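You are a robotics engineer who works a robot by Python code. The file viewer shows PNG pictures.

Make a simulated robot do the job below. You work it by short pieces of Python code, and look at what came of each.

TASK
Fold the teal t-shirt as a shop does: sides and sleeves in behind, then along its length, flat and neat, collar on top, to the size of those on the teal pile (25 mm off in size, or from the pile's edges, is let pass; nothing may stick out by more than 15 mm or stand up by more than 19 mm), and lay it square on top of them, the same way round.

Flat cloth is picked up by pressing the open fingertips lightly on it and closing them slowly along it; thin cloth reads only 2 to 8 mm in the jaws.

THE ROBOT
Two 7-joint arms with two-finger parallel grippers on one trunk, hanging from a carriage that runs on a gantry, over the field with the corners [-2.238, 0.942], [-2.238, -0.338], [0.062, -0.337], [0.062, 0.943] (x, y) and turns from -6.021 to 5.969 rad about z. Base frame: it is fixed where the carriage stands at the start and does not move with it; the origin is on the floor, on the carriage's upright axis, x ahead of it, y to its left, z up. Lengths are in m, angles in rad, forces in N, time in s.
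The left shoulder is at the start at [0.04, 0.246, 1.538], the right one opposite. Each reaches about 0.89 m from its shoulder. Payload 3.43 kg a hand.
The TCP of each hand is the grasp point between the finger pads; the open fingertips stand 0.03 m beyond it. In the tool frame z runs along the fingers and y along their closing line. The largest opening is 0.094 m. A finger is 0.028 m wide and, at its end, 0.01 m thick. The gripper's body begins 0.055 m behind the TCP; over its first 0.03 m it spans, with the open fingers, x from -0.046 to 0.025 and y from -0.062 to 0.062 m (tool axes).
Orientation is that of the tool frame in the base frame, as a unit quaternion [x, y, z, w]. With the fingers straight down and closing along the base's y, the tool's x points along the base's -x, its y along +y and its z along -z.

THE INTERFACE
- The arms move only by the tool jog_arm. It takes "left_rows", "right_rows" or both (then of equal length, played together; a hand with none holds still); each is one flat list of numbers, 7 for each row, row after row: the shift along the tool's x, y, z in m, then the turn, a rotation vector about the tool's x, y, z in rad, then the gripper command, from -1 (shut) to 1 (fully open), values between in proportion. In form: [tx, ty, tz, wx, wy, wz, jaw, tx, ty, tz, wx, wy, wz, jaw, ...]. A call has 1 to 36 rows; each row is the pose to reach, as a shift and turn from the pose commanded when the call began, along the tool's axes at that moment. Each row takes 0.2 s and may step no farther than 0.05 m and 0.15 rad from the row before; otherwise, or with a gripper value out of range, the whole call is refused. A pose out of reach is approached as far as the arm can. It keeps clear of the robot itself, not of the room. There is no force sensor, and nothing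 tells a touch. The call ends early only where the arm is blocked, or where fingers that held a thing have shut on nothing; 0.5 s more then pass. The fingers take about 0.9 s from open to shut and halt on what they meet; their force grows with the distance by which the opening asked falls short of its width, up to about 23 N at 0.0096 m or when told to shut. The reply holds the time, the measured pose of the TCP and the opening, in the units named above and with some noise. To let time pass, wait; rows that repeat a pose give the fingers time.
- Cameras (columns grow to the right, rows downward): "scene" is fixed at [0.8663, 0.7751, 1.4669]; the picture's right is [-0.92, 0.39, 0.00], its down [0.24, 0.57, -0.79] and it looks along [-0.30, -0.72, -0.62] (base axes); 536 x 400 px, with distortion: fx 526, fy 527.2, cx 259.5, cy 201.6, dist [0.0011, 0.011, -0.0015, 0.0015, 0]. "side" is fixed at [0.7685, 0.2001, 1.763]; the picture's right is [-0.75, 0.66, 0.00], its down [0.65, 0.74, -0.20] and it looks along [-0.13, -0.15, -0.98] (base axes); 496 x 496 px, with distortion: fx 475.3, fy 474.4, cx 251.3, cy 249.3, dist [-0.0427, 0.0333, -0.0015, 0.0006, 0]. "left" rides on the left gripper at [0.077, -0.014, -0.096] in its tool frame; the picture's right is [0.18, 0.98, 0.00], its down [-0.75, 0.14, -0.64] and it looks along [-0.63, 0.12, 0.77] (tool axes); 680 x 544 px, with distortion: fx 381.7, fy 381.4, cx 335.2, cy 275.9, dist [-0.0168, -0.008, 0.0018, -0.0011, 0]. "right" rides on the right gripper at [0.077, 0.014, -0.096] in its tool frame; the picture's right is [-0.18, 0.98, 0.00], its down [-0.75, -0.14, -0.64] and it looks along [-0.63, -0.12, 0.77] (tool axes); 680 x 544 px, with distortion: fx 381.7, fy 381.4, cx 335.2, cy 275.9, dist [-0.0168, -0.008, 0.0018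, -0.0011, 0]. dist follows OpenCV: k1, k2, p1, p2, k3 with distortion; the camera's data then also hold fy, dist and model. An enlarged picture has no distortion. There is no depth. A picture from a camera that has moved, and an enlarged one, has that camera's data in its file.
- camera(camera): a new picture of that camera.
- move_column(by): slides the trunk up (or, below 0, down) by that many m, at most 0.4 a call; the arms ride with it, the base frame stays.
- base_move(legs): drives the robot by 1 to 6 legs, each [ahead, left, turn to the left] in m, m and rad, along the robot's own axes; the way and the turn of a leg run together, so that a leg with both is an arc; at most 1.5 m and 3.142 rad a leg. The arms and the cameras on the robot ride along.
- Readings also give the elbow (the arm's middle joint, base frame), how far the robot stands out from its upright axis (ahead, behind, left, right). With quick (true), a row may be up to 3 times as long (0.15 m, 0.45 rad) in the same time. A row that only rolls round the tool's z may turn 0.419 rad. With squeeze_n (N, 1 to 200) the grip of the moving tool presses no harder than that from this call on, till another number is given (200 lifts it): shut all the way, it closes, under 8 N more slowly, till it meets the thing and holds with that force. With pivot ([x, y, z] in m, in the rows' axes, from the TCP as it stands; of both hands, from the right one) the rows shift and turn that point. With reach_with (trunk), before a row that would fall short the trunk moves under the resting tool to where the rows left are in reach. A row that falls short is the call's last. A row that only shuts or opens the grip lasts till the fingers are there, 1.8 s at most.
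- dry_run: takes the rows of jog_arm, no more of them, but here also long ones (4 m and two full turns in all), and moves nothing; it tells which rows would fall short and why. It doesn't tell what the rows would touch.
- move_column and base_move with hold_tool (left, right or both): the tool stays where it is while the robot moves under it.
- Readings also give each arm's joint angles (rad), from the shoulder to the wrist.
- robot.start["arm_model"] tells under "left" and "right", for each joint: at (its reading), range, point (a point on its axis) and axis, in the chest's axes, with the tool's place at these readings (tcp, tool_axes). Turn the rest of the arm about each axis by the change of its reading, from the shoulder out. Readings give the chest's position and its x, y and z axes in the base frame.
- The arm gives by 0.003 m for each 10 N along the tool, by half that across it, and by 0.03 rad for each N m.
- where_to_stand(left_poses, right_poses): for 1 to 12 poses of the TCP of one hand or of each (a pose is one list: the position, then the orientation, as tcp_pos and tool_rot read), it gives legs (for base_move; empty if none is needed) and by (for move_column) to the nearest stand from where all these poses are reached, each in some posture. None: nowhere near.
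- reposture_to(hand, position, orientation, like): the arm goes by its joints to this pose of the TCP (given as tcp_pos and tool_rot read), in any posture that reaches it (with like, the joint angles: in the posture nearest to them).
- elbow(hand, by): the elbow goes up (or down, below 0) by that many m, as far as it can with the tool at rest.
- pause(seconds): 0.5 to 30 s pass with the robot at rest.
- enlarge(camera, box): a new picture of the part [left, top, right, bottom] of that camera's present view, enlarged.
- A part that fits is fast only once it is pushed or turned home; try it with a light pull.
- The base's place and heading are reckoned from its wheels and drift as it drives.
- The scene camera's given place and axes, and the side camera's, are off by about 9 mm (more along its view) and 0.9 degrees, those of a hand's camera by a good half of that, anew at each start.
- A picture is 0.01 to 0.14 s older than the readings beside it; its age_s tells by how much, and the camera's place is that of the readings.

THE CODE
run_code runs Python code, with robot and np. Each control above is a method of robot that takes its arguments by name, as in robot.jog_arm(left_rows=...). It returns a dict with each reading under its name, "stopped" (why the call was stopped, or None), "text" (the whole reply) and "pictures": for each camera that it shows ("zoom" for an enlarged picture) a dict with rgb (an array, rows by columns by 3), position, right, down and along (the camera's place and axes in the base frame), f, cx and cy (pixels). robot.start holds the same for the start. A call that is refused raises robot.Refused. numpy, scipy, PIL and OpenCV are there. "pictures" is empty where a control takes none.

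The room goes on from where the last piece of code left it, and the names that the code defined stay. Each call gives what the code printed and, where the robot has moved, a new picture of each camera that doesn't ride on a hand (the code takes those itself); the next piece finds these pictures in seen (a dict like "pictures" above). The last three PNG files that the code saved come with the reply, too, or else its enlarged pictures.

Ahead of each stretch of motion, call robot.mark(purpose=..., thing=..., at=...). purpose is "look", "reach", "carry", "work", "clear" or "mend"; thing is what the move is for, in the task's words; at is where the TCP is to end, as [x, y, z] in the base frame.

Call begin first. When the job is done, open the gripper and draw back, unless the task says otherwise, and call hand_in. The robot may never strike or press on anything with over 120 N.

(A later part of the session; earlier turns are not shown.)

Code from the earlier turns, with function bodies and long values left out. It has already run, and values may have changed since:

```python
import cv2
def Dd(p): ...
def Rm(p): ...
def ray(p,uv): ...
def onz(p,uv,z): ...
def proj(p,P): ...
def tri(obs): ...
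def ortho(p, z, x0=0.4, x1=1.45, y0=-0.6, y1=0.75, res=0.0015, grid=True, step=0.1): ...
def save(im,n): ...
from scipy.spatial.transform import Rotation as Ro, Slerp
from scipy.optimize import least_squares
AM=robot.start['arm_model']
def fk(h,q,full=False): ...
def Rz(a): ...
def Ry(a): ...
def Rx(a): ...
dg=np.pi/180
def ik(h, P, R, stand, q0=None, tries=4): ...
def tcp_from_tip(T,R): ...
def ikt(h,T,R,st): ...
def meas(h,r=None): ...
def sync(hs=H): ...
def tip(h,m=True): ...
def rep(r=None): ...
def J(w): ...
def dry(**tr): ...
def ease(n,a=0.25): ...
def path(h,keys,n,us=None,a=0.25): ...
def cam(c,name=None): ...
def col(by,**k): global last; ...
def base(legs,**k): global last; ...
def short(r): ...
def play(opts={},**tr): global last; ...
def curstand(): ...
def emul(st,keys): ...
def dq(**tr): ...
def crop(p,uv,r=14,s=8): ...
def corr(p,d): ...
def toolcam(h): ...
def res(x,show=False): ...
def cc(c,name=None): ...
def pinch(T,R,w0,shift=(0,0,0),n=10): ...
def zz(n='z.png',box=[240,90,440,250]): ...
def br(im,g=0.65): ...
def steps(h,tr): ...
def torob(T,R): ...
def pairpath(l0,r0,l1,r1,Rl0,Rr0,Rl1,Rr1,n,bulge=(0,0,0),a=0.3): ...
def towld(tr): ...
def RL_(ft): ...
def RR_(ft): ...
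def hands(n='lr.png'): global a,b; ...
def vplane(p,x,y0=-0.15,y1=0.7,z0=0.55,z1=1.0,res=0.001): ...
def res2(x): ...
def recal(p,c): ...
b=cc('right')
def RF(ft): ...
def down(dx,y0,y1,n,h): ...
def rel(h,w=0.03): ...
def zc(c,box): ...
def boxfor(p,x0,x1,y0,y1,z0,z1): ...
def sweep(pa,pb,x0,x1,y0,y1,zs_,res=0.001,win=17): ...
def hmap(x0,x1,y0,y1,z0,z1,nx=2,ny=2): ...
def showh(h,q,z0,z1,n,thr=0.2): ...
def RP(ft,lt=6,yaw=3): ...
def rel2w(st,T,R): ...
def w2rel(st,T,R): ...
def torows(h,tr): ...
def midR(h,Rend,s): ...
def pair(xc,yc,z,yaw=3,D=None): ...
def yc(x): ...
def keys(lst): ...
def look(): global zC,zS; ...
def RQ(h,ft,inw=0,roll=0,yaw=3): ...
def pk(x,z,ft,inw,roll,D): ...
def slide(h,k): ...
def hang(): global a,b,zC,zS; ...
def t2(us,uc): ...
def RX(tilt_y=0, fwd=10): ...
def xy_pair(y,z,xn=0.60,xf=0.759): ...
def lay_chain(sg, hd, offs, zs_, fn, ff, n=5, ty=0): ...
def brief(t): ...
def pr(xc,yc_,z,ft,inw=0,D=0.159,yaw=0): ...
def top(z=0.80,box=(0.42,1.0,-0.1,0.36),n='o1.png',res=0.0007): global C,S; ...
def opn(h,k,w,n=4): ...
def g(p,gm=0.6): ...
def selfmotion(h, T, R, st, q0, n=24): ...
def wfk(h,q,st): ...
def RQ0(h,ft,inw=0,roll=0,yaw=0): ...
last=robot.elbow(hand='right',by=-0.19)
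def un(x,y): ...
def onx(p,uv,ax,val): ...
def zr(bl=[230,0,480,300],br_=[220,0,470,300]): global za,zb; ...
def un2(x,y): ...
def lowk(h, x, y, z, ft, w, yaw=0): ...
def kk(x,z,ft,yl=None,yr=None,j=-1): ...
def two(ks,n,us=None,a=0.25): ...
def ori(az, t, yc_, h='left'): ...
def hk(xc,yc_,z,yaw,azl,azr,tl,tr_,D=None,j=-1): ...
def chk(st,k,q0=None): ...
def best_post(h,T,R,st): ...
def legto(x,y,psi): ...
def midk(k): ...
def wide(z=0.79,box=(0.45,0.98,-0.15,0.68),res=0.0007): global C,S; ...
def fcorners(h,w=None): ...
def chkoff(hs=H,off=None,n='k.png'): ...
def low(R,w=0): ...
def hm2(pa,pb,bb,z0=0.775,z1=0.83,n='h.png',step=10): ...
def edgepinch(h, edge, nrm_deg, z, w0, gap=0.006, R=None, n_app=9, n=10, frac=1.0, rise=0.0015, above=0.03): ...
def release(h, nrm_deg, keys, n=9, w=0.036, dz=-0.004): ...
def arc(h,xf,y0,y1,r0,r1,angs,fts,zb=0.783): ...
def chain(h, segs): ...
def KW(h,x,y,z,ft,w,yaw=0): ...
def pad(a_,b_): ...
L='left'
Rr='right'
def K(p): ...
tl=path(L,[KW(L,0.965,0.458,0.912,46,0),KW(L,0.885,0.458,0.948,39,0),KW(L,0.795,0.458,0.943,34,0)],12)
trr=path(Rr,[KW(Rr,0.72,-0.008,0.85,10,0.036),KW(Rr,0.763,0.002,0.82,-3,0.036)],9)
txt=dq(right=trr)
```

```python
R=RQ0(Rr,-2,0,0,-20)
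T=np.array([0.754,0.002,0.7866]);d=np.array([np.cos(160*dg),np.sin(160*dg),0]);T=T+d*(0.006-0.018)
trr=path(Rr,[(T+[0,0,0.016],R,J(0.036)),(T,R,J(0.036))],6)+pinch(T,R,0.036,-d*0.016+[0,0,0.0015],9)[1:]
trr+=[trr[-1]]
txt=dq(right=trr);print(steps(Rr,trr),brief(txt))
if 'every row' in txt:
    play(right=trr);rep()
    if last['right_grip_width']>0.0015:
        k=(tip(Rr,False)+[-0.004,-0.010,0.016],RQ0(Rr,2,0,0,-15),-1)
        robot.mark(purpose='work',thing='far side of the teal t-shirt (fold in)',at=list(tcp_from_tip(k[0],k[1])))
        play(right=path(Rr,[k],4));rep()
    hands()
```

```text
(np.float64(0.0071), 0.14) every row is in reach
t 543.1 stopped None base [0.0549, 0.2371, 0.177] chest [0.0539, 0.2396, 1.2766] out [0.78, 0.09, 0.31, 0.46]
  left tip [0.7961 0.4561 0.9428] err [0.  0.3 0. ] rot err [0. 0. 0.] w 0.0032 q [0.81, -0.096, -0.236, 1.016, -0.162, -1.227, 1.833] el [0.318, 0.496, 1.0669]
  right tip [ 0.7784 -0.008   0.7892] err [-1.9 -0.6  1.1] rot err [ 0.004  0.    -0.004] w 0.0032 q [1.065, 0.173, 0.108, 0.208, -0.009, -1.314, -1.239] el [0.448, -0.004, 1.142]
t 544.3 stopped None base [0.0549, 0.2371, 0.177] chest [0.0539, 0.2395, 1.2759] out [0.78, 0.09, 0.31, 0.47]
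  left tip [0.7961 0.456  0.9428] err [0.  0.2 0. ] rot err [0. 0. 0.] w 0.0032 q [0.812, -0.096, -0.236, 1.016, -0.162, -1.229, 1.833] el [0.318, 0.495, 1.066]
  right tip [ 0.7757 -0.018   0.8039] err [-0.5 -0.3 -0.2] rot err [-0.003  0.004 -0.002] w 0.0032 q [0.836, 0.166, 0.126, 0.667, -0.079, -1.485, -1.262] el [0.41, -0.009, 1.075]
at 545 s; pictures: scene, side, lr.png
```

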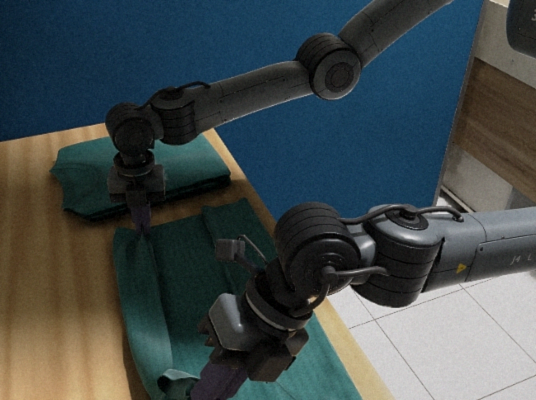

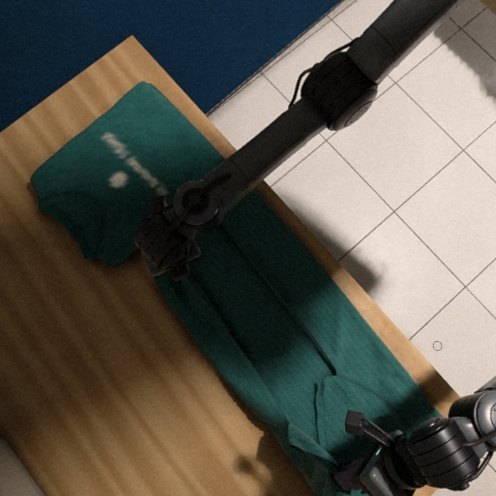

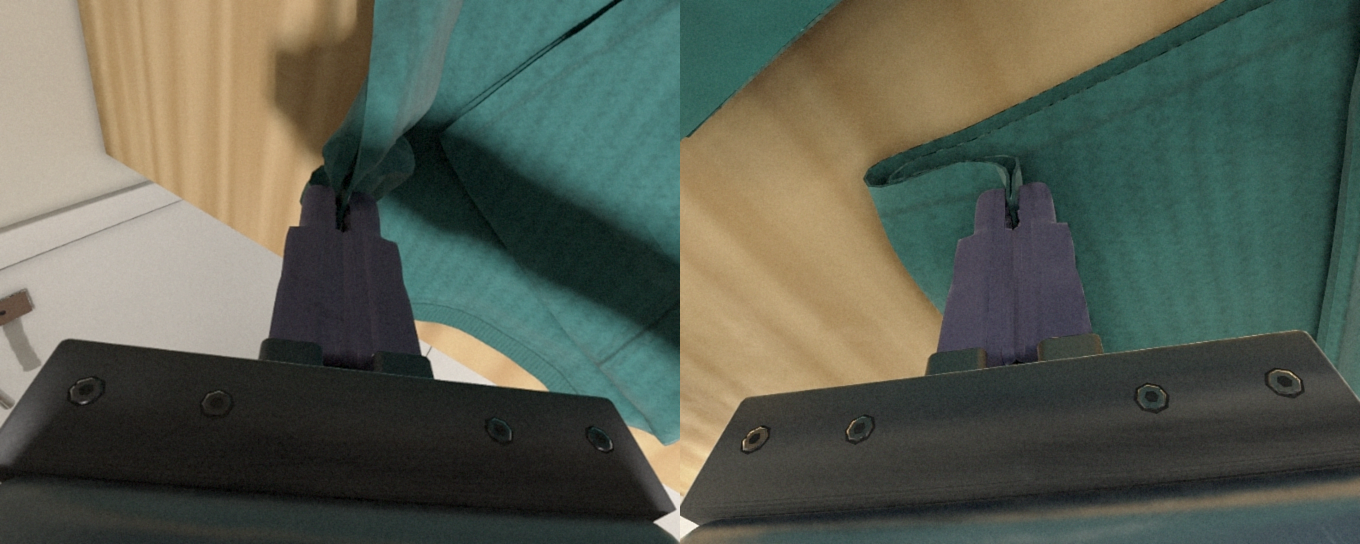

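```python
kl=[KW(L,0.735,0.457,0.912,27,0),KW(L,0.688,0.458,0.868,19,0),KW(L,0.664,0.459,0.822,12,0)]
kr=[KW(Rr,0.768,-0.026,0.811,4,0,-10),KW(Rr,0.761,-0.031,0.808,7,0,-5),KW(Rr,0.757,-0.033,0.801,10,0,-2)]
us=[0.36,0.7,1]
tl=path(L,kl,13,us);trr=path(Rr,kr,13,us)
txt=dq(left=tl,right=trr);print(steps(L,tl),steps(Rr,trr),brief(txt))
if 'every row' in txt:
    robot.mark(purpose='work',thing='far side and sleeve of the teal t-shirt (fold in)',at=list(tcp_from_tip(kl[-1][0],kl[-1][1])))
    play(left=tl,right=trr);rep()
    wide(0.79,(0.5,0.95,-0.15,0.68));hands()
```

```text
(np.float64(0.018), 0.04) (np.float64(0.0038), 0.029) every row is in reach
t 547.7 stopped None base [0.0549, 0.2371, 0.177] chest [0.0538, 0.2395, 1.2759] out [0.68, 0.09, 0.31, 0.49]
  left tip [0.6644 0.4591 0.8218] err [ 0.2  0.1 -0.2] rot err [ 0.001 -0.005  0.   ] w 0.0032 q [0.557, -0.098, -0.187, 1.178, -0.175, -1.527, 1.784] el [0.258, 0.486, 1.006]
  right tip [ 0.7573 -0.0331  0.8006] err [ 0.3 -0.2 -0.3] rot err [0.003 0.002 0.003] w 0.0032 q [0.607, 0.162, 0.209, 1.025, -0.237, -1.477, -1.388] el [0.359, -0.019, 1.02]
at 548 s; pictures: scene, side, o1.png, c.png, lr.png
```

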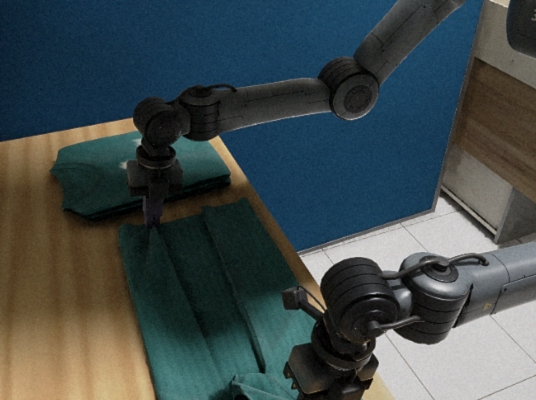

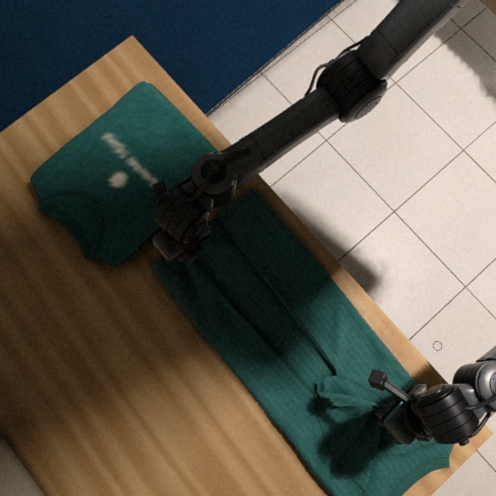

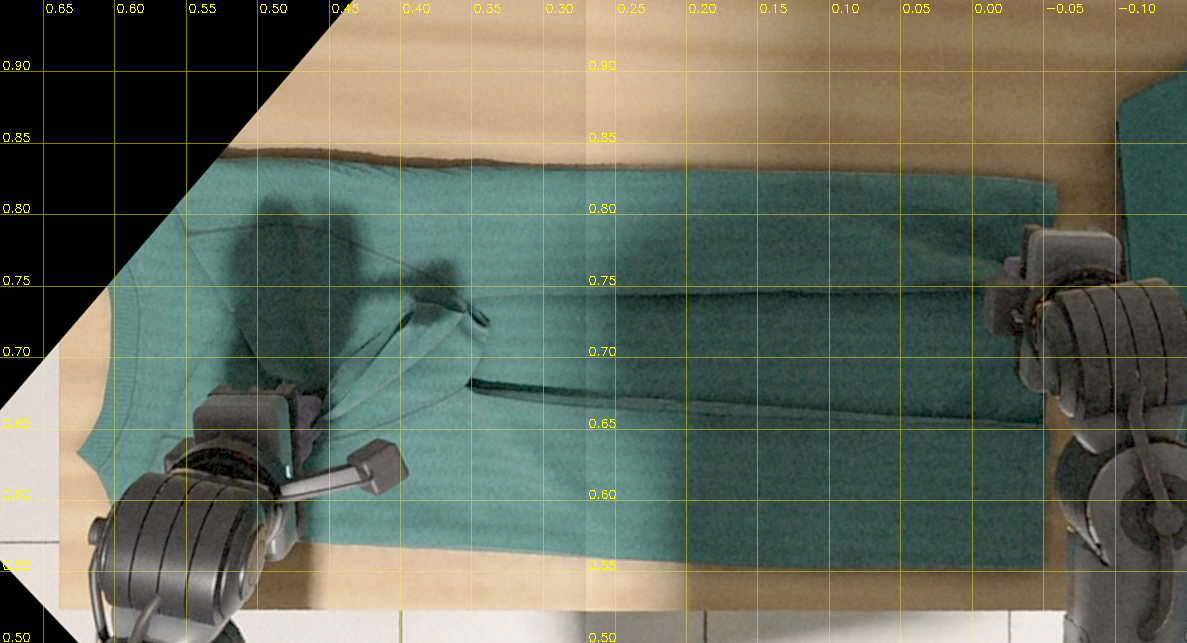

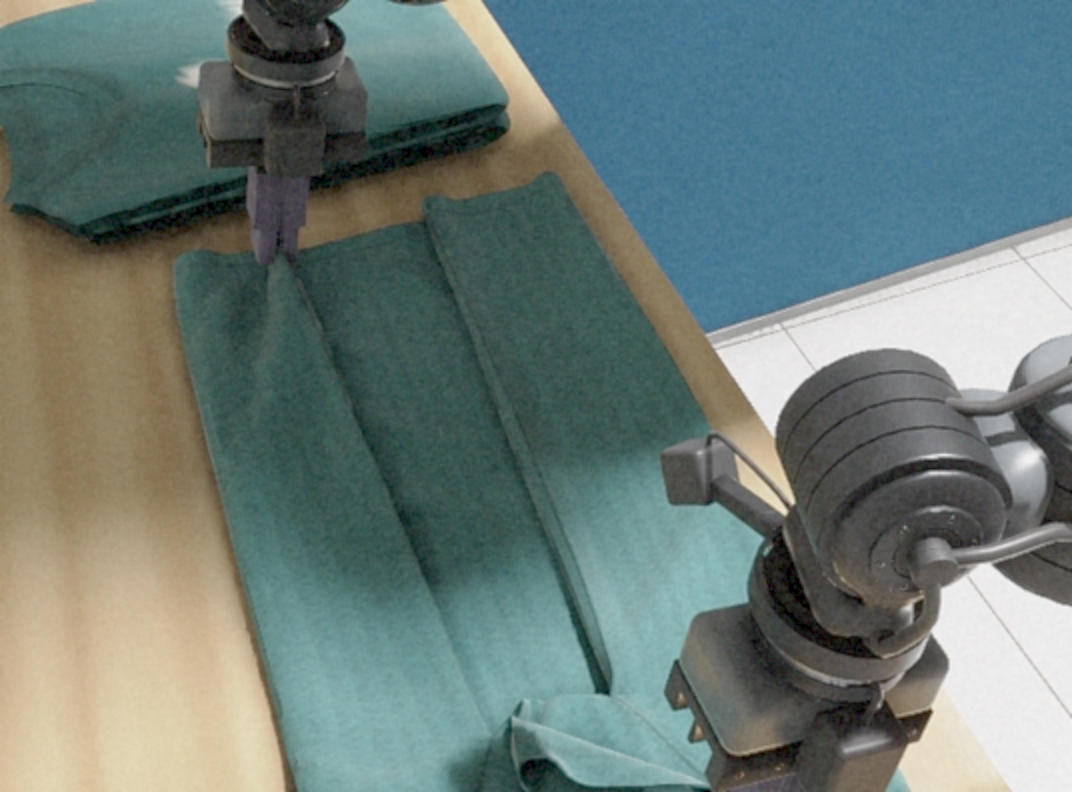

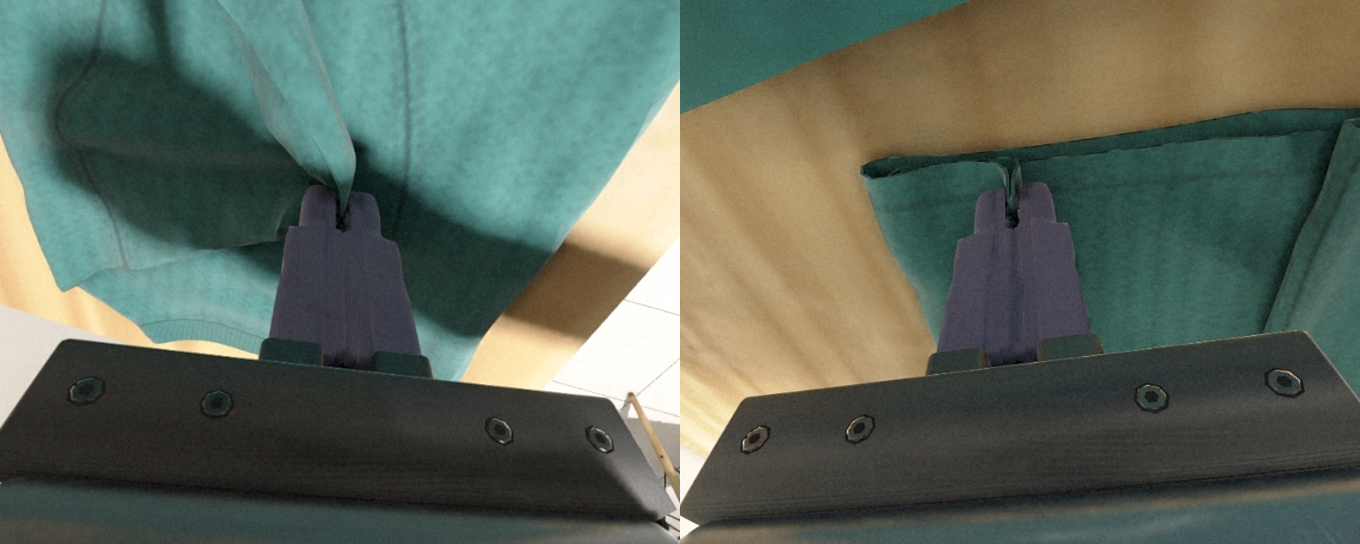

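```python
tl=chain(L,[([KW(L,0.663,0.459,0.808,11,0)],3),[KW(L,0.658,0.459,0.806,10,0.018),KW(L,0.649,0.459,0.806,8,0.036),KW(L,0.648,0.459,0.806,7,0.036)],
   ([KW(L,0.628,0.432,0.804,4,0.036),KW(L,0.636,0.392,0.804,3,0.036),KW(L,0.642,0.356,0.807,4,0.036),KW(L,0.625,0.32,0.845,14,0.036),KW(L,0.61,0.27,0.885,26,0.036)],19,[0.19,0.38,0.56,0.78,1],0.15)])
trr=chain(Rr,[([KW(Rr,0.757,-0.033,0.796,10,0,-2)],3),[KW(Rr,0.752,-0.033,0.796,10,0.018,-2),KW(Rr,0.743,-0.033,0.798,10,0.036,-2),KW(Rr,0.742,-0.033,0.798,9,0.036,-2)],
   ([KW(Rr,0.716,-0.033,0.801,6,0.036,-2),KW(Rr,0.712,-0.04,0.835,12,0.036,0),KW(Rr,0.72,-0.06,0.875,22,0.036,0)],19,[0.3,0.65,1],0.15)])
txt=dq(left=tl,right=trr);print(len(tl),steps(L,tl),steps(Rr,trr),brief(txt))
if 'every row' in txt:
    robot.mark(purpose='clear',thing='far side of the teal t-shirt',at=list(tcp_from_tip(tl[-1][0],tl[-1][1])))
    play(left=tl,right=trr);rep()
    wide(0.79,(0.5,0.95,-0.15,0.68));hands()
```

```text
25 (np.float64(0.0178), 0.057) (np.float64(0.0092), 0.03) every row is in reach
t 553.0 stopped None base [0.0549, 0.2371, 0.177] chest [0.0537, 0.2394, 1.2759] out [0.63, 0.09, 0.31, 0.5]
  left tip [0.6092 0.2704 0.8844] err [-0.7  0.4 -0.6] rot err [-0.001  0.003  0.004] w 0.0364 q [0.457, -0.089, -0.75, 1.534, 0.079, -1.553, 2.091] el [0.226, 0.4669, 0.985]
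  right tip [ 0.7192 -0.0604  0.8746] err [-0.7 -0.4 -0.3] rot err [-0.001  0.004 -0.   ] w 0.0364 q [0.4, 0.077, 0.387, 1.543, -0.354, -1.569, -1.445] el [0.298, -0.006, 0.977]
at 553 s; pictures: scene, side, o1.png, c.png, lr.png
```

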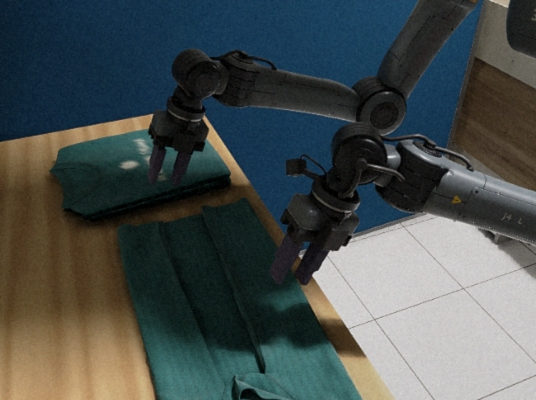

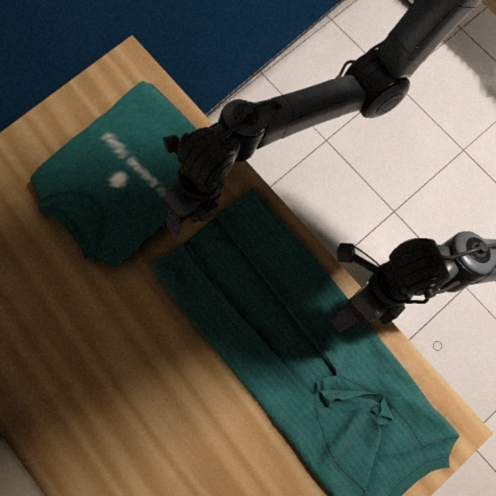

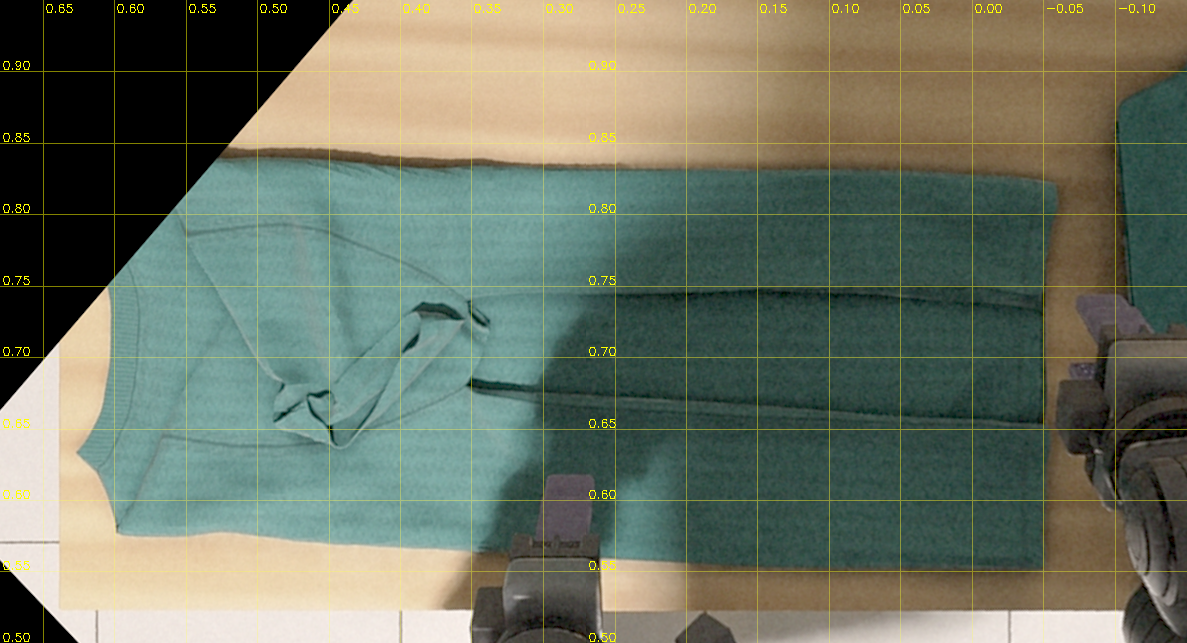

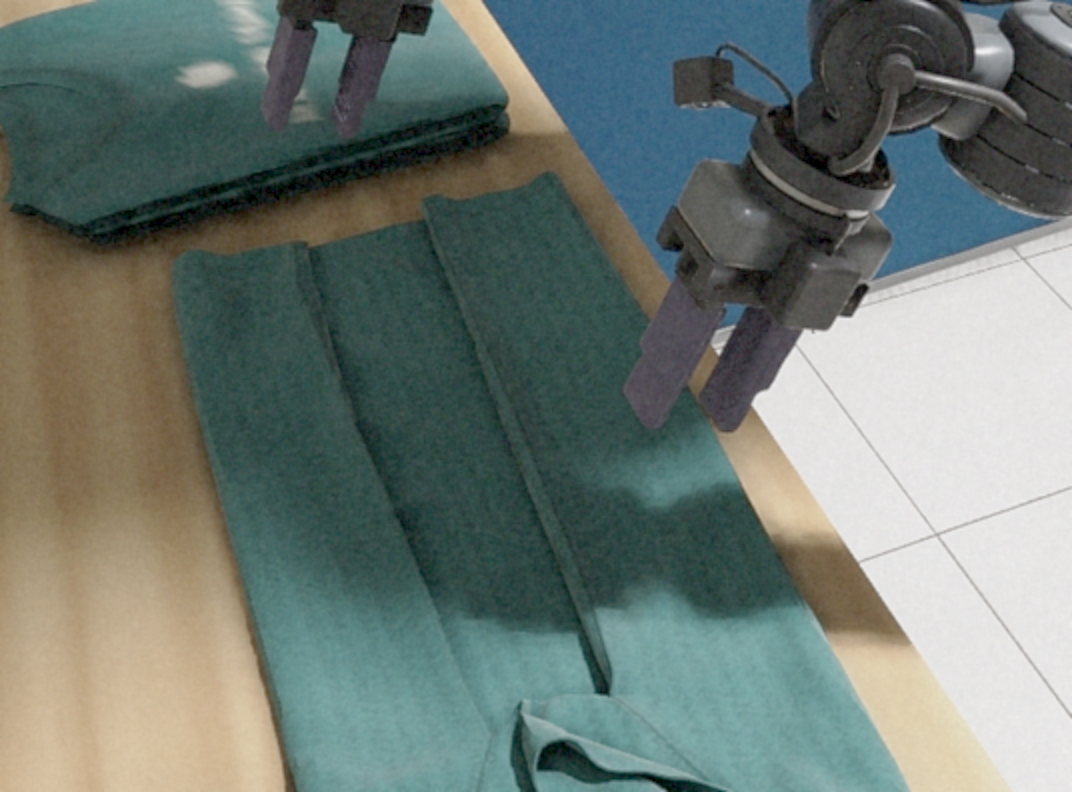

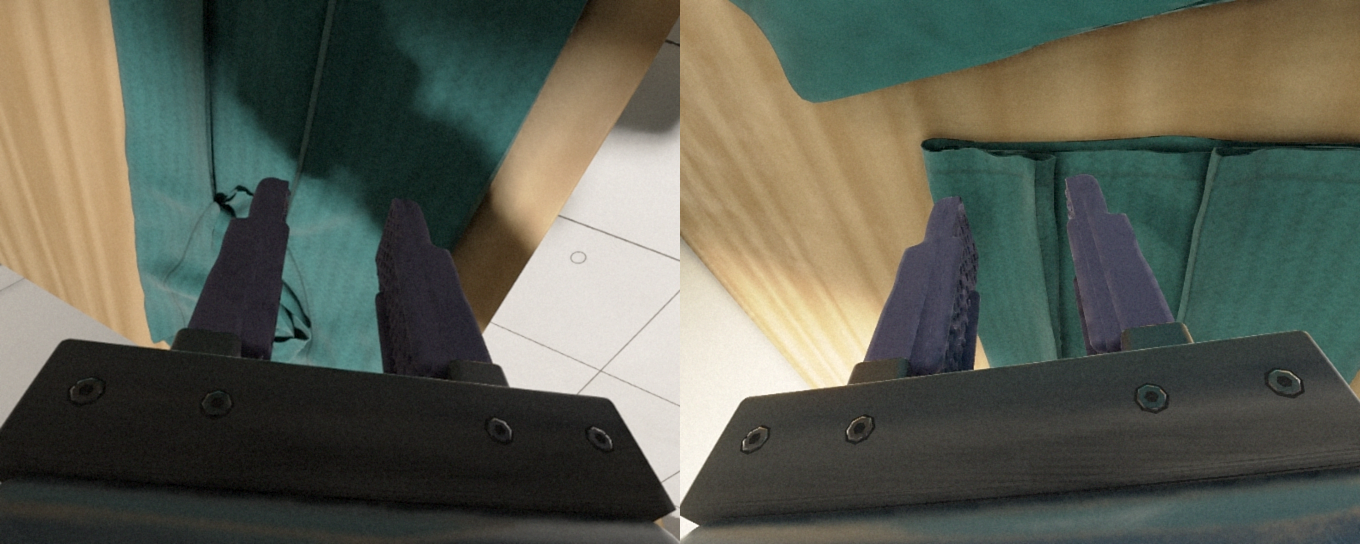

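```python
S=cc('side');C=cc('scene')
pS=zc('side',boxfor(S,0.62,0.76,0.33,0.52,0.79,0.81))
save(br(ortho(pS,0.80,0.60,0.80,0.31,0.55,0.00025,step=0.02),0.5),'o1.png')
pL=zc('left',[190,160,370,380]);save(cv2.resize(np.rot90(g(pL,0.5),-1),None,fx=1.2,fy=1.2),'z.png')
pC=zc('scene',[210,330,310,400]);save(cv2.resize(g(pC,0.5),None,fx=1.6,fy=1.6),'c.png')
h_,q_=hm2(pS,pC,(0.62,0.78,0.31,0.45),0.775,0.84)
```

```text
y:  445  435  425  415  405  395  385  375  365  355  345  335  325  315
0.777  nan  nan  nan  nan  nan  nan  nan  nan  nan  nan  nan  nan  nan  nan
0.771  nan  nan  nan  nan  nan  nan  nan  nan  nan  nan  nan  nan  nan  nan
0.765  nan  nan  nan  nan  nan  nan  nan  nan  nan   60   13  nan  nan  nan
0.759  nan  nan  nan  nan  nan  nan  nan  nan  nan   60   13  nan  nan  nan
0.753  nan  nan  nan  nan  nan  nan  nan  nan  nan  nan  nan  nan  nan  nan
0.747  nan  nan  nan  nan  nan  nan  nan   34   23  nan  nan  nan  nan  nan
0.741  nan  nan  nan  nan  nan  nan  nan   43   24   24  nan    1    1  nan
0.735  nan  nan  nan  nan  nan  nan   46   43   25   32    5    2    2    2
0.729  nan  nan  nan  nan  nan  nan   47   36   25   33    5    4    2   -4
0.723  nan  nan  nan  nan   55   55  nan   35   22   20    7    7    2   -4
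0.717  nan  nan  nan  nan   53   55    8   34   21   20   11    2    2    1
0.711  nan  nan  nan  nan   51    9    8  nan   20   20  nan    2    2    2
0.705  nan  nan  nan  nan   51   25   26   -4   -3  nan   12   -4    2    2
0.699  nan  nan   49   49   18   24   17   -4   -3   60   12   -4    2    2
0.693  nan  nan  nan   34   18   18   16   17   12   12   12   -4    2    2
0.687  nan  nan  nan   35   18   18   17   13   12   12   12   -2   -4   -4
0.681  nan  nan  nan   19   19   18   39   11   11   12   12   -2   -4   -4
0.675  nan  nan   41   19   19   -3   38   10   10   11   12   -2   -4   -4
0.669  nan  nan   20   20   20    0    8    9    9    9   11    2   -4   -4
0.663  nan  nan   21   21   20    5    7    8    8    8   28   16   15   14
0.657  nan  nan   23   22  nan    6    7    7    8    8   27   16   15   14
0.651  nan  nan   23  nan  nan    6    6    7    8    8    9   26   16   14
0.645  nan  nan  nan  nan  nan    6    6    7    7    8    9   17   16   15
0.639  nan  nan  nan  nan  nan  nan    6    7    8    8    8    8   16   15
0.633  nan  nan  nan  nan  nan  nan    6    7    8    8    7    7   15   16
0.627  nan  nan  nan  nan  nan  nan    6    7    8    8    7    7    7   46
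0.621  nan  nan  nan  nan  nan  nan   -4    7    8    8    7    7   -1   47
at 553 s; pictures: o1.png, z.png, c.png
```

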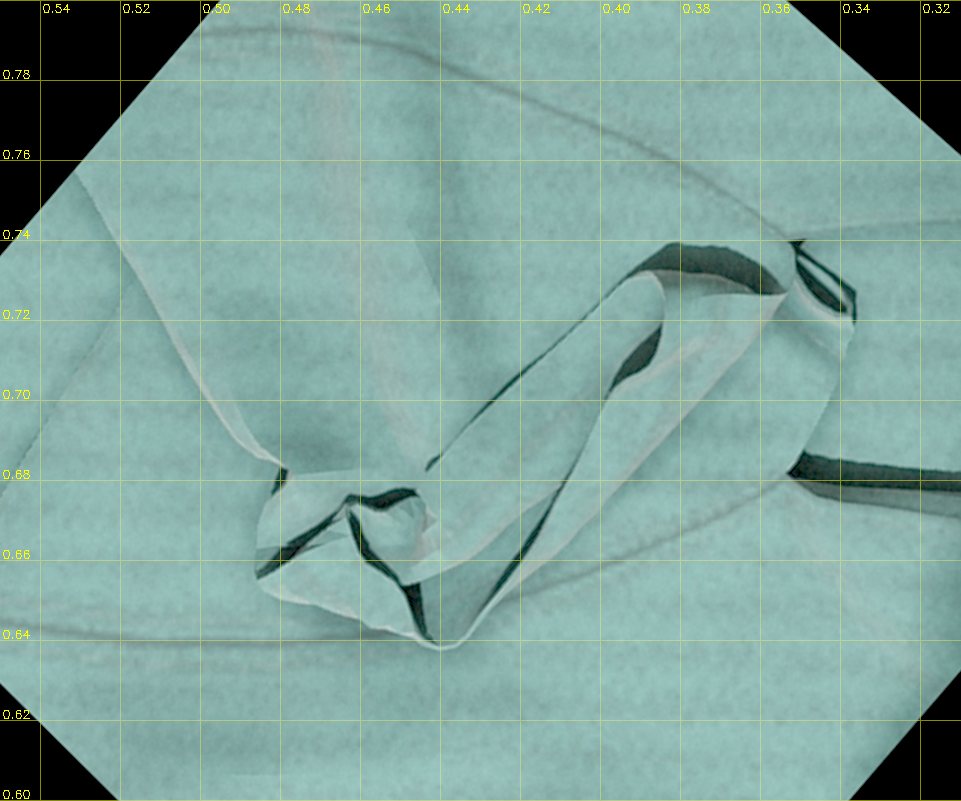

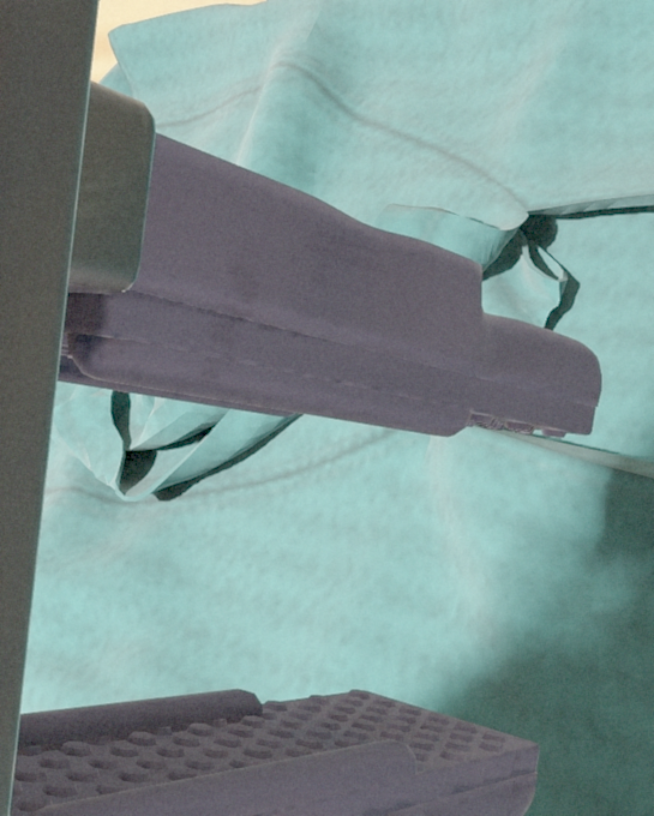

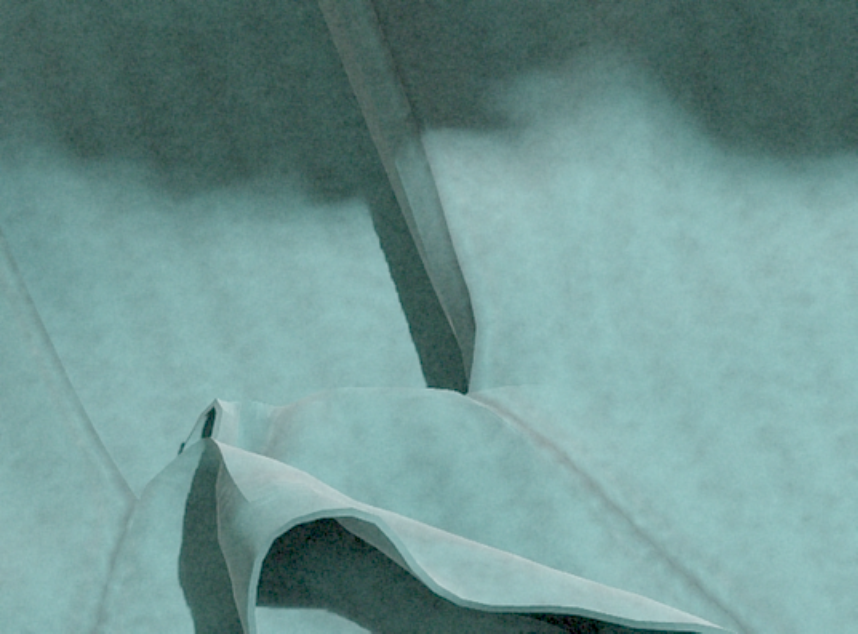

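```python
def KO(x,y,z,az,t,yaw,w,h='left'): return (np.array([x,y,z]),ori(az,t,yaw,h),J(w) if w>0.0045 else -1)
seg1=[KO(0.68,0.39,0.888,15,18,-28,0.06),KO(0.727,0.447,0.852,32,13,-50,0.08),KO(0.729,0.451,0.8075,37,12,-53,0.08)]
seg2=[KO(0.696,0.425,0.803,37,14,-53,0.086),KO(0.672,0.406,0.799,37,16,-54,0.092),KO(0.652,0.391,0.798,37,17,-55,0.094),KO(0.636,0.378,0.815,37,18,-55,0.094),KO(0.615,0.33,0.87,25,22,-55,0.07)]
tl=chain(L,[(seg1,16,[0.4,0.72,1],0.2),(seg2,19,[0.22,0.42,0.6,0.76,1],0.15)])
txt=dq(left=tl);print(len(tl),steps(L,tl),brief(txt))
if 'every row' in txt:
    robot.mark(purpose='work',thing='far cuff of the teal t-shirt (smooth it flat)',at=list(tcp_from_tip(seg2[2][0],seg2[2][1])))
    play(left=tl);rep()
    S=cc('side');C=cc('scene')
    pS=zc('side',boxfor(S,0.60,0.78,0.31,0.53,0.79,0.81))
    save(br(ortho(pS,0.80,0.58,0.80,0.30,0.55,0.00025,step=0.02),0.5),'o1.png');hands()
```

```text
35 (np.float64(0.0274), 0.101) every row is in reach
t 560.4 stopped None base [0.0549, 0.2371, 0.177] chest [0.0538, 0.2396, 1.2758] out [0.63, 0.09, 0.31, 0.5]
  left tip [0.6147 0.331  0.87  ] err [-0.3  1.  -0. ] rot err [-0.002 -0.002  0.003] w 0.0698 q [0.525, -0.063, -0.628, 1.44, -0.438, -1.665, 1.487] el [0.245, 0.483, 0.997]
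  right tip [ 0.7195 -0.0599  0.8747] err [-0.4  0.1 -0.2] rot err [-0.001  0.004 -0.   ] w 0.0364 q [0.4, 0.077, 0.387, 1.543, -0.354, -1.569, -1.443] el [0.298, -0.006, 0.977]
at 560 s; pictures: scene, side, o1.png, lr.png
```

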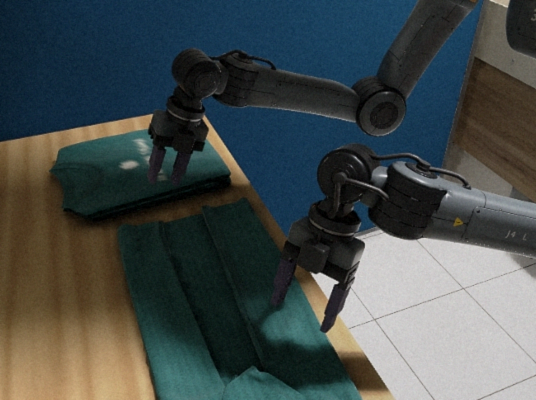

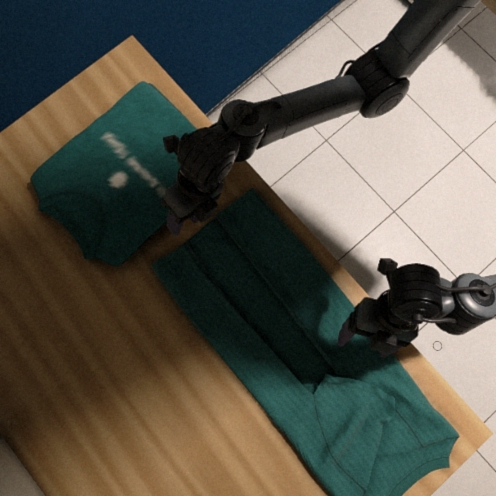

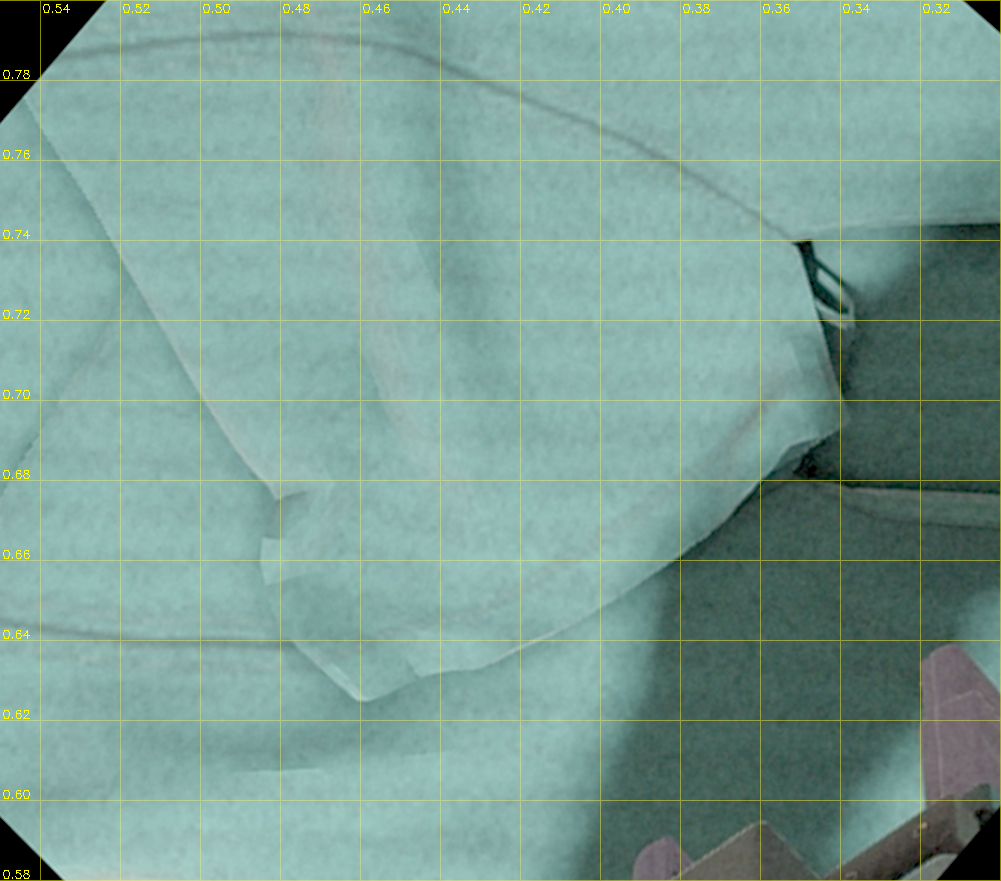

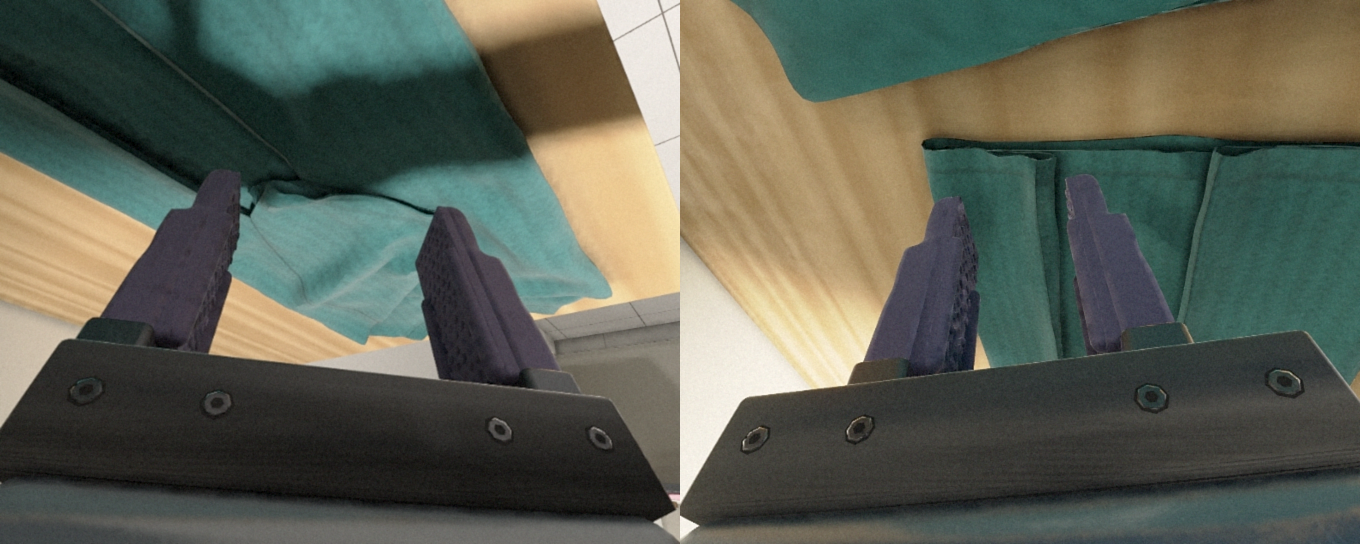

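```python
print([np.round(p,3).tolist() for p in fk('left',np.array(last['left_joint angles']),True)[2]])
```

```text
[[0.04, 0.173, 0.0], [0.04, 0.246, 0.0], [0.091, 0.24, -0.088], [0.231, 0.206, -0.279], [0.453, 0.04, -0.217], [0.488, -0.028, -0.202], [0.508, -0.023, -0.253]]
at 560 s; pictures: none, as the robot has not moved
```

```python
def RY(lx,ly,yaw=-90):
    # closing along y; fingers point lx deg toward +x and ly deg toward +y
    return Rx(ly*dg)@Ry(-lx*dg)@RQ0('left',0,0,0,yaw)
print(RY(20,10)[:,2],RY(0,0)[:,0])
def ik(h,T,R,st,q0=None):
    P=tcp_from_tip(np.array(T),R);Rb=Rz(st[2]);o=np.array([st[0],st[1],st[3]]);Pc=Rb.T@(P-o);Rc=Rb.T@R
    rg=np.array(AM[h]['range']);best=None
    for q0_ in ([q0] if q0 is not None else [[0.6,0.2,-0.2,1.2,-0.3,-1.4,0.0]]):
        def f(q):
            p,r=fk(h,q);m=np.minimum(q-rg[:,0],rg[:,1]-q)
            return np.r_[100*(p-Pc),20*Ro.from_matrix(r@Rc.T).as_rotvec(),np.maximum(0,0.6-m)**2]
        s=least_squares(f,np.array(q0_,float),max_nfev=40);q=s.x
    m=float(np.min(np.minimum(q-rg[:,0],rg[:,1]-q)));e=np.linalg.norm(s.fun[:3])/100
    pts=[Rb@p+o for p in fk(h,q,True)[2]]
    sp=[(pts[3]+(pts[4]-pts[3])*u,0.045) for u in np.linspace(0,1,7)]+[(pts[5],0.062),(pts[6],0.05),(P-0.09*R[:,2],0.055),(P+R@np.array([0.077,0,-0.096]),0.03)]
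    return q,m-50*e,sp
def clr(a_,b_): return min(np.linalg.norm(p-q)-r-s for p,r in a_ for q,s in b_)
import time,itertools
t0=time.time();res=[]
for far,psis,ys in (('right',(0.2,0.45,0.7,0.95),(-0.14,-0.04,0.06,0.16)),('left',(-0.2,-0.45,-0.7,-0.95),(-0.1,0.0,0.1,0.2,0.3))):
    near='left' if far=='right' else 'right'
    for psi in psis:
        for yb in ys:
            st=(0.057,yb,psi,1.30)
            qf,mf,sf=ik(far,(0.787,-0.034,0.783),RY(6,8),st);qn,mn,sn=ik(near,(0.588,-0.03,0.783),RY(6,8),st)
            qf2,mf2,sf2=ik(far,(0.79,0.12,0.99),RY(15,15),st,qf);qn2,mn2,sn2=ik(near,(0.591,0.12,0.99),RY(35,15),st,qn)
            print(far,psi,yb,'m %.2f %.2f clr %.3f | m %.2f %.2f clr %.3f'%(mf,mn,clr(sf,sn),mf2,mn2,clr(sf2,sn2)))
print(time.time()-t0)
```

```text
[ 0.34202014  0.16317591 -0.92541658] [-1.  0.  0.]
right 0.2 -0.14 m -1.50 0.29 clr -0.000 | m -1.20 0.37 clr 0.067
right 0.2 -0.04 m -0.35 0.11 clr -0.009 | m 0.18 0.29 clr 0.072
right 0.2 0.06 m 0.40 -0.29 clr -0.033 | m 0.34 0.24 clr 0.046
right 0.2 0.16 m 0.53 -2.07 clr -0.034 | m 0.26 -0.31 clr -0.054
right 0.45 -0.14 m 0.38 0.04 clr 0.003 | m 0.32 0.46 clr 0.076
right 0.45 -0.04 m 0.60 -0.30 clr 0.009 | m 0.40 0.39 clr 0.072
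right 0.45 0.06 m 0.60 -1.64 clr -0.020 | m 0.29 0.24 clr -0.007
right 0.45 0.16 m 0.60 -3.38 clr -0.026 | m 0.42 0.01 clr 0.076
right 0.7 -0.14 m 0.60 -0.72 clr 0.018 | m 0.48 0.29 clr 0.076
right 0.7 -0.04 m 0.60 -1.59 clr 0.007 | m 0.28 0.17 clr 0.015
right 0.7 0.06 m 0.52 -2.84 clr -0.025 | m 0.18 0.01 clr -0.029
right 0.7 0.16 m 0.49 -4.47 clr -0.080 | m 0.10 -0.22 clr -0.072
right 0.95 -0.14 m 0.56 -2.04 clr 0.027 | m 0.28 0.09 clr 0.042
right 0.95 -0.04 m 0.47 -2.72 clr -0.077 | m 0.18 -0.06 clr -0.002
right 0.95 0.06 m 0.41 -3.79 clr -0.085 | m 0.09 -0.21 clr -0.049
right 0.95 0.16 m 0.40 -5.25 clr -0.078 | m 0.02 -0.45 clr -0.069
left -0.2 -0.1 m -0.23 0.04 clr -0.013 | m 0.22 -0.03 clr -0.052
left -0.2 0.0 m -1.26 -0.58 clr -0.006 | m 0.22 -1.26 clr -0.021
left -0.2 0.1 m -2.72 0.30 clr 0.010 | m 0.37 0.26 clr 0.058
left -0.2 0.2 m -4.62 0.33 clr 0.006 | m 0.10 0.23 clr 0.047
left -0.2 0.3 m -6.92 0.41 clr 0.036 | m -1.56 0.21 clr 0.066
left -0.45 -0.1 m 0.60 -0.54 clr 0.004 | m 0.12 -0.28 clr -0.065
left -0.45 0.0 m 0.47 -0.05 clr 0.001 | m 0.09 -0.00 clr -0.027
left -0.45 0.1 m -0.88 0.14 clr 0.015 | m 0.10 0.27 clr 0.006
left -0.45 0.2 m -2.57 0.28 clr 0.021 | m 0.20 0.20 clr 0.073
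left -0.45 0.3 m -4.67 0.36 clr 0.023 | m 0.25 0.55 clr 0.072
left -0.7 -0.1 m 0.50 -1.90 clr 0.022 | m 0.06 -0.55 clr -0.072
left -0.7 0.0 m 0.57 -0.90 clr 0.037 | m 0.02 -0.24 clr -0.034
left -0.7 0.1 m 0.60 -0.34 clr 0.030 | m -0.00 0.01 clr 0.003
left -0.7 0.2 m -0.80 -0.21 clr 0.032 | m 0.03 0.25 clr 0.033
left -0.7 0.3 m -2.71 -0.49 clr 0.037 | m 0.12 0.43 clr 0.054
left -0.95 -0.1 m 0.40 -3.02 clr -0.041 | m 0.05 -0.82 clr -0.070
left -0.95 0.0 m 0.42 -2.21 clr 0.036 | m -0.01 -0.45 clr -0.047
left -0.95 0.1 m 0.52 -1.82 clr 0.037 | m -0.05 -0.25 clr -0.006
left -0.95 0.2 m 0.59 -1.85 clr 0.037 | m -0.06 -0.04 clr 0.027
left -0.95 0.3 m -0.98 -2.29 clr 0.037 | m -0.01 0.13 clr 0.051
6.425910711288452
at 560 s; pictures: none, as the robot has not moved
```

```python
Q0={'left':[0.6,0.2,-0.2,1.2,-0.3,-1.4,0.8],'right':[0.6,0.2,-0.2,1.2,-0.3,-1.4,-2.3]}
res=[]
for ch in (1.24,1.32):
  for psi in (-0.35,-0.5,-0.65):
    for yb in (-0.05,0.03,0.11):
        st=(0.057,yb,psi,ch)
        qa,ma,sa=ik(Rr,(0.588,-0.03,0.783),RY(12,8),st,Q0[Rr])
        qb,mb,sb=ik(Rr,(0.588,-0.02,0.80),RY(25,32),st,qa)
        qf,mf,sf=ik(L,(0.787,-0.034,0.783),RY(10,8),st,Q0[L])
        qf2,mf2,sf2=ik(L,(0.79,0.12,0.99),RY(25,0),st,qf);qn2,mn2,sn2=ik(Rr,(0.591,0.12,0.99),RY(45,25),st,qb)
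        print(ch,psi,yb,'Rpinch %.2f Rhold %.2f Lpinch %.2f clr %.3f/%.3f | top L %.2f R %.2f clr %.3f'%(ma,mb,mf,clr(sf,sa),clr(sf,sb),mf2,mn2,clr(sf2,sn2)),qa.round(1),qb.round(1))
```

```text
1.24 -0.35 -0.05 Rpinch 0.08 Rhold 0.47 Lpinch 0.55 clr 0.024/0.070 | top L 0.18 R 0.09 clr -0.040 [ 0.9 -0.3 -1.1  0.8 -1.2 -0.9  1.9] [ 1.   0.1 -1.5  1.3 -0.7 -0.4  2.2]
1.24 -0.35 0.03 Rpinch 0.18 Rhold 0.60 Lpinch 0.36 clr 0.016/0.070 | top L 0.19 R 0.31 clr -0.003 [ 0.7 -0.2 -0.6  1.  -1.2 -1.3  1.5] [ 0.8  0.2 -1.1  1.4 -0.9 -0.5  1.9]
1.24 -0.35 0.11 Rpinch 0.19 Rhold 0.57 Lpinch -0.72 clr 0.019/0.070 | top L 0.22 R 0.50 clr 0.028 [ 0.6 -0.2 -0.3  1.1 -1.1 -1.5  1.1] [ 0.8  0.3 -1.1  1.4 -0.9 -0.4  1.8]
1.24 -0.5 -0.05 Rpinch -0.11 Rhold 0.28 Lpinch 0.48 clr 0.025/0.070 | top L 0.12 R -0.05 clr -0.044 [ 0.8 -0.5 -0.8  0.7 -0.8 -1.2  1.3] [ 0.9 -0.1 -1.4  1.1 -0.8 -0.4  2. ]
1.24 -0.5 0.03 Rpinch -3.53 Rhold -2.63 Lpinch 0.59 clr 0.041/0.070 | top L 0.13 R -1.45 clr -0.007 [ 0.9 -0.5 -1.5  0.4  2.4 -2.7 -1.5] [ 0.8 -0.5 -0.9  0.4  2.6 -2.7 -2. ]
1.24 -0.5 0.11 Rpinch 0.19 Rhold 0.59 Lpinch 0.37 clr 0.024/0.070 | top L 0.15 R 0.37 clr 0.026 [ 0.8 -0.2 -0.8  0.8 -1.2 -1.   1.5] [ 1.   0.2 -1.3  1.2 -0.8 -0.2  1.9]
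1.24 -0.65 -0.05 Rpinch -0.30 Rhold 0.08 Lpinch 0.35 clr -0.047/0.010 | top L 0.08 R -0.19 clr -0.049 [ 0.7 -0.7 -0.8  0.6 -0.5 -1.2  0.8] [ 1.  -0.3 -1.5  1.  -0.7 -0.3  2. ]
1.24 -0.65 0.03 Rpinch -4.70 Rhold -3.81 Lpinch 0.44 clr 0.041/0.070 | top L 0.08 R -1.87 clr -0.013 [ 0.9 -0.6 -1.6  0.3  2.4 -2.7 -1.5] [ 0.8 -0.6 -1.   0.3  2.6 -2.8 -1.9]
1.24 -0.65 0.11 Rpinch 0.01 Rhold 0.38 Lpinch 0.60 clr 0.041/0.070 | top L 0.09 R 0.23 clr 0.023 [ 0.9 -0.4 -0.9  0.6 -1.1 -0.9  1.3] [ 1.1 -0.  -1.5  1.1 -0.8 -0.1  1.9]
1.32 -0.35 -0.05 Rpinch 0.05 Rhold 0.39 Lpinch 0.44 clr 0.002/0.070 | top L 0.35 R 0.14 clr -0.033 [ 0.7 -0.3 -0.9  0.7 -0.7 -1.   1.3] [ 0.7 -0.  -1.3  1.1 -0.6 -0.4  1.7]
1.32 -0.35 0.03 Rpinch 0.09 Rhold 0.47 Lpinch -0.54 clr 0.016/0.070 | top L 0.36 R 0.36 clr 0.005 [ 0.4 -0.3 -0.5  1.  -0.3 -1.3  0.5] [ 0.6  0.1 -0.9  1.2 -0.7 -0.5  1.4]
1.32 -0.35 0.11 Rpinch 0.34 Rhold 0.55 Lpinch -1.73 clr 0.025/0.070 | top L 0.40 R 0.56 clr 0.071 [ 0.7 -0.1 -0.7  0.9 -1.  -1.   1.2] [ 0.5  0.1 -0.7  1.2 -0.9 -0.5  1.3]
1.32 -0.5 -0.05 Rpinch -0.19 Rhold 0.21 Lpinch 0.60 clr -0.003/0.070 | top L 0.31 R -0.01 clr -0.046 [ 0.7 -0.6 -0.8  0.5 -0.4 -1.   0.8] [ 0.9 -0.2 -1.5  0.9 -0.6 -0.3  1.8]
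1.32 -0.5 0.03 Rpinch 0.03 Rhold 0.36 Lpinch 0.49 clr 0.018/0.070 | top L 0.31 R 0.21 clr -0.003 [ 0.8 -0.4 -0.8  0.6 -0.7 -1.   1.1] [ 0.8 -0.  -1.3  1.  -0.7 -0.3  1.7]
1.32 -0.5 0.11 Rpinch 0.03 Rhold 0.43 Lpinch -0.66 clr 0.028/0.070 | top L 0.32 R 0.41 clr 0.033 [ 0.5 -0.3 -0.4  0.9 -0.2 -1.3  0.2] [ 0.7  0.  -1.   1.  -0.8 -0.4  1.4]
1.32 -0.65 -0.05 Rpinch -0.80 Rhold -0.02 Lpinch 0.59 clr -0.038/0.037 | top L 0.27 R -0.14 clr -0.061 [ 0.7 -0.8 -0.7  0.2 -0.  -0.9  0.4] [ 0.9 -0.4 -1.5  0.6 -0.6 -0.2  1.7]
1.32 -0.65 0.03 Rpinch -0.23 Rhold 0.16 Lpinch 0.60 clr 0.003/0.070 | top L 0.27 R 0.07 clr -0.014 [ 0.7 -0.6 -0.7  0.4 -0.3 -1.   0.5] [ 1.  -0.2 -1.6  0.8 -0.6 -0.1  1.8]
1.32 -0.65 0.11 Rpinch -0.06 Rhold 0.26 Lpinch 0.42 clr 0.027/0.070 | top L 0.28 R 0.26 clr 0.027 [ 0.8 -0.4 -0.7  0.5 -0.5 -1.   0.6] [ 0.9 -0.1 -1.3  0.7 -0.8 -0.1  1.6]
at 560 s; pictures: none, as the robot has not moved
```

```python
def KY(x,y,z,lx,ly,w,yaw=-90): return (np.array([x,y,z]),RY(lx,ly,yaw),J(w) if w>0.0045 else -1)
tl=path(L,[KY(0.765,0.20,0.885,32,-12,0.036)],14)
trr=path(Rr,[KY(0.60,-0.04,0.855,38,10,0.036)],14)
txt=dq(left=tl,right=trr);print(steps(L,tl),steps(Rr,trr),brief(txt))
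for st in ((0.055,0.17,-0.15,1.276),(0.057,0.10,-0.5,1.276)):
    ql,ml,sl=ik(L,tl[-1][0],tl[-1][1],st,Q0[L]);qr,mr,sr=ik(Rr,trr[-1][0],trr[-1][1],st,[0.6,0.2,-0.2,1.2,-0.3,-1.4,0.8]);print(ml,mr,clr(sl,sr),ql.round(2),qr.round(2))
```

```text
(np.float64(0.0171), 0.056) (np.float64(0.0121), 0.153) every row is in reach
0.5999993611320222 0.6862074516653844 0.20550506837440868 [ 0.65  0.2  -0.4   1.29 -0.74 -1.13  1.33] [ 0.29  0.41 -0.44  1.78 -0.78 -1.01  1.28]
0.5347608659388907 0.5799931338491165 0.20550506837440868 [ 0.25  0.13  0.49  1.72 -0.92 -1.34  1.01] [ 0.98  0.18 -1.4   1.45 -0.69 -0.74  1.8 ]
at 560 s; pictures: scene, side
```

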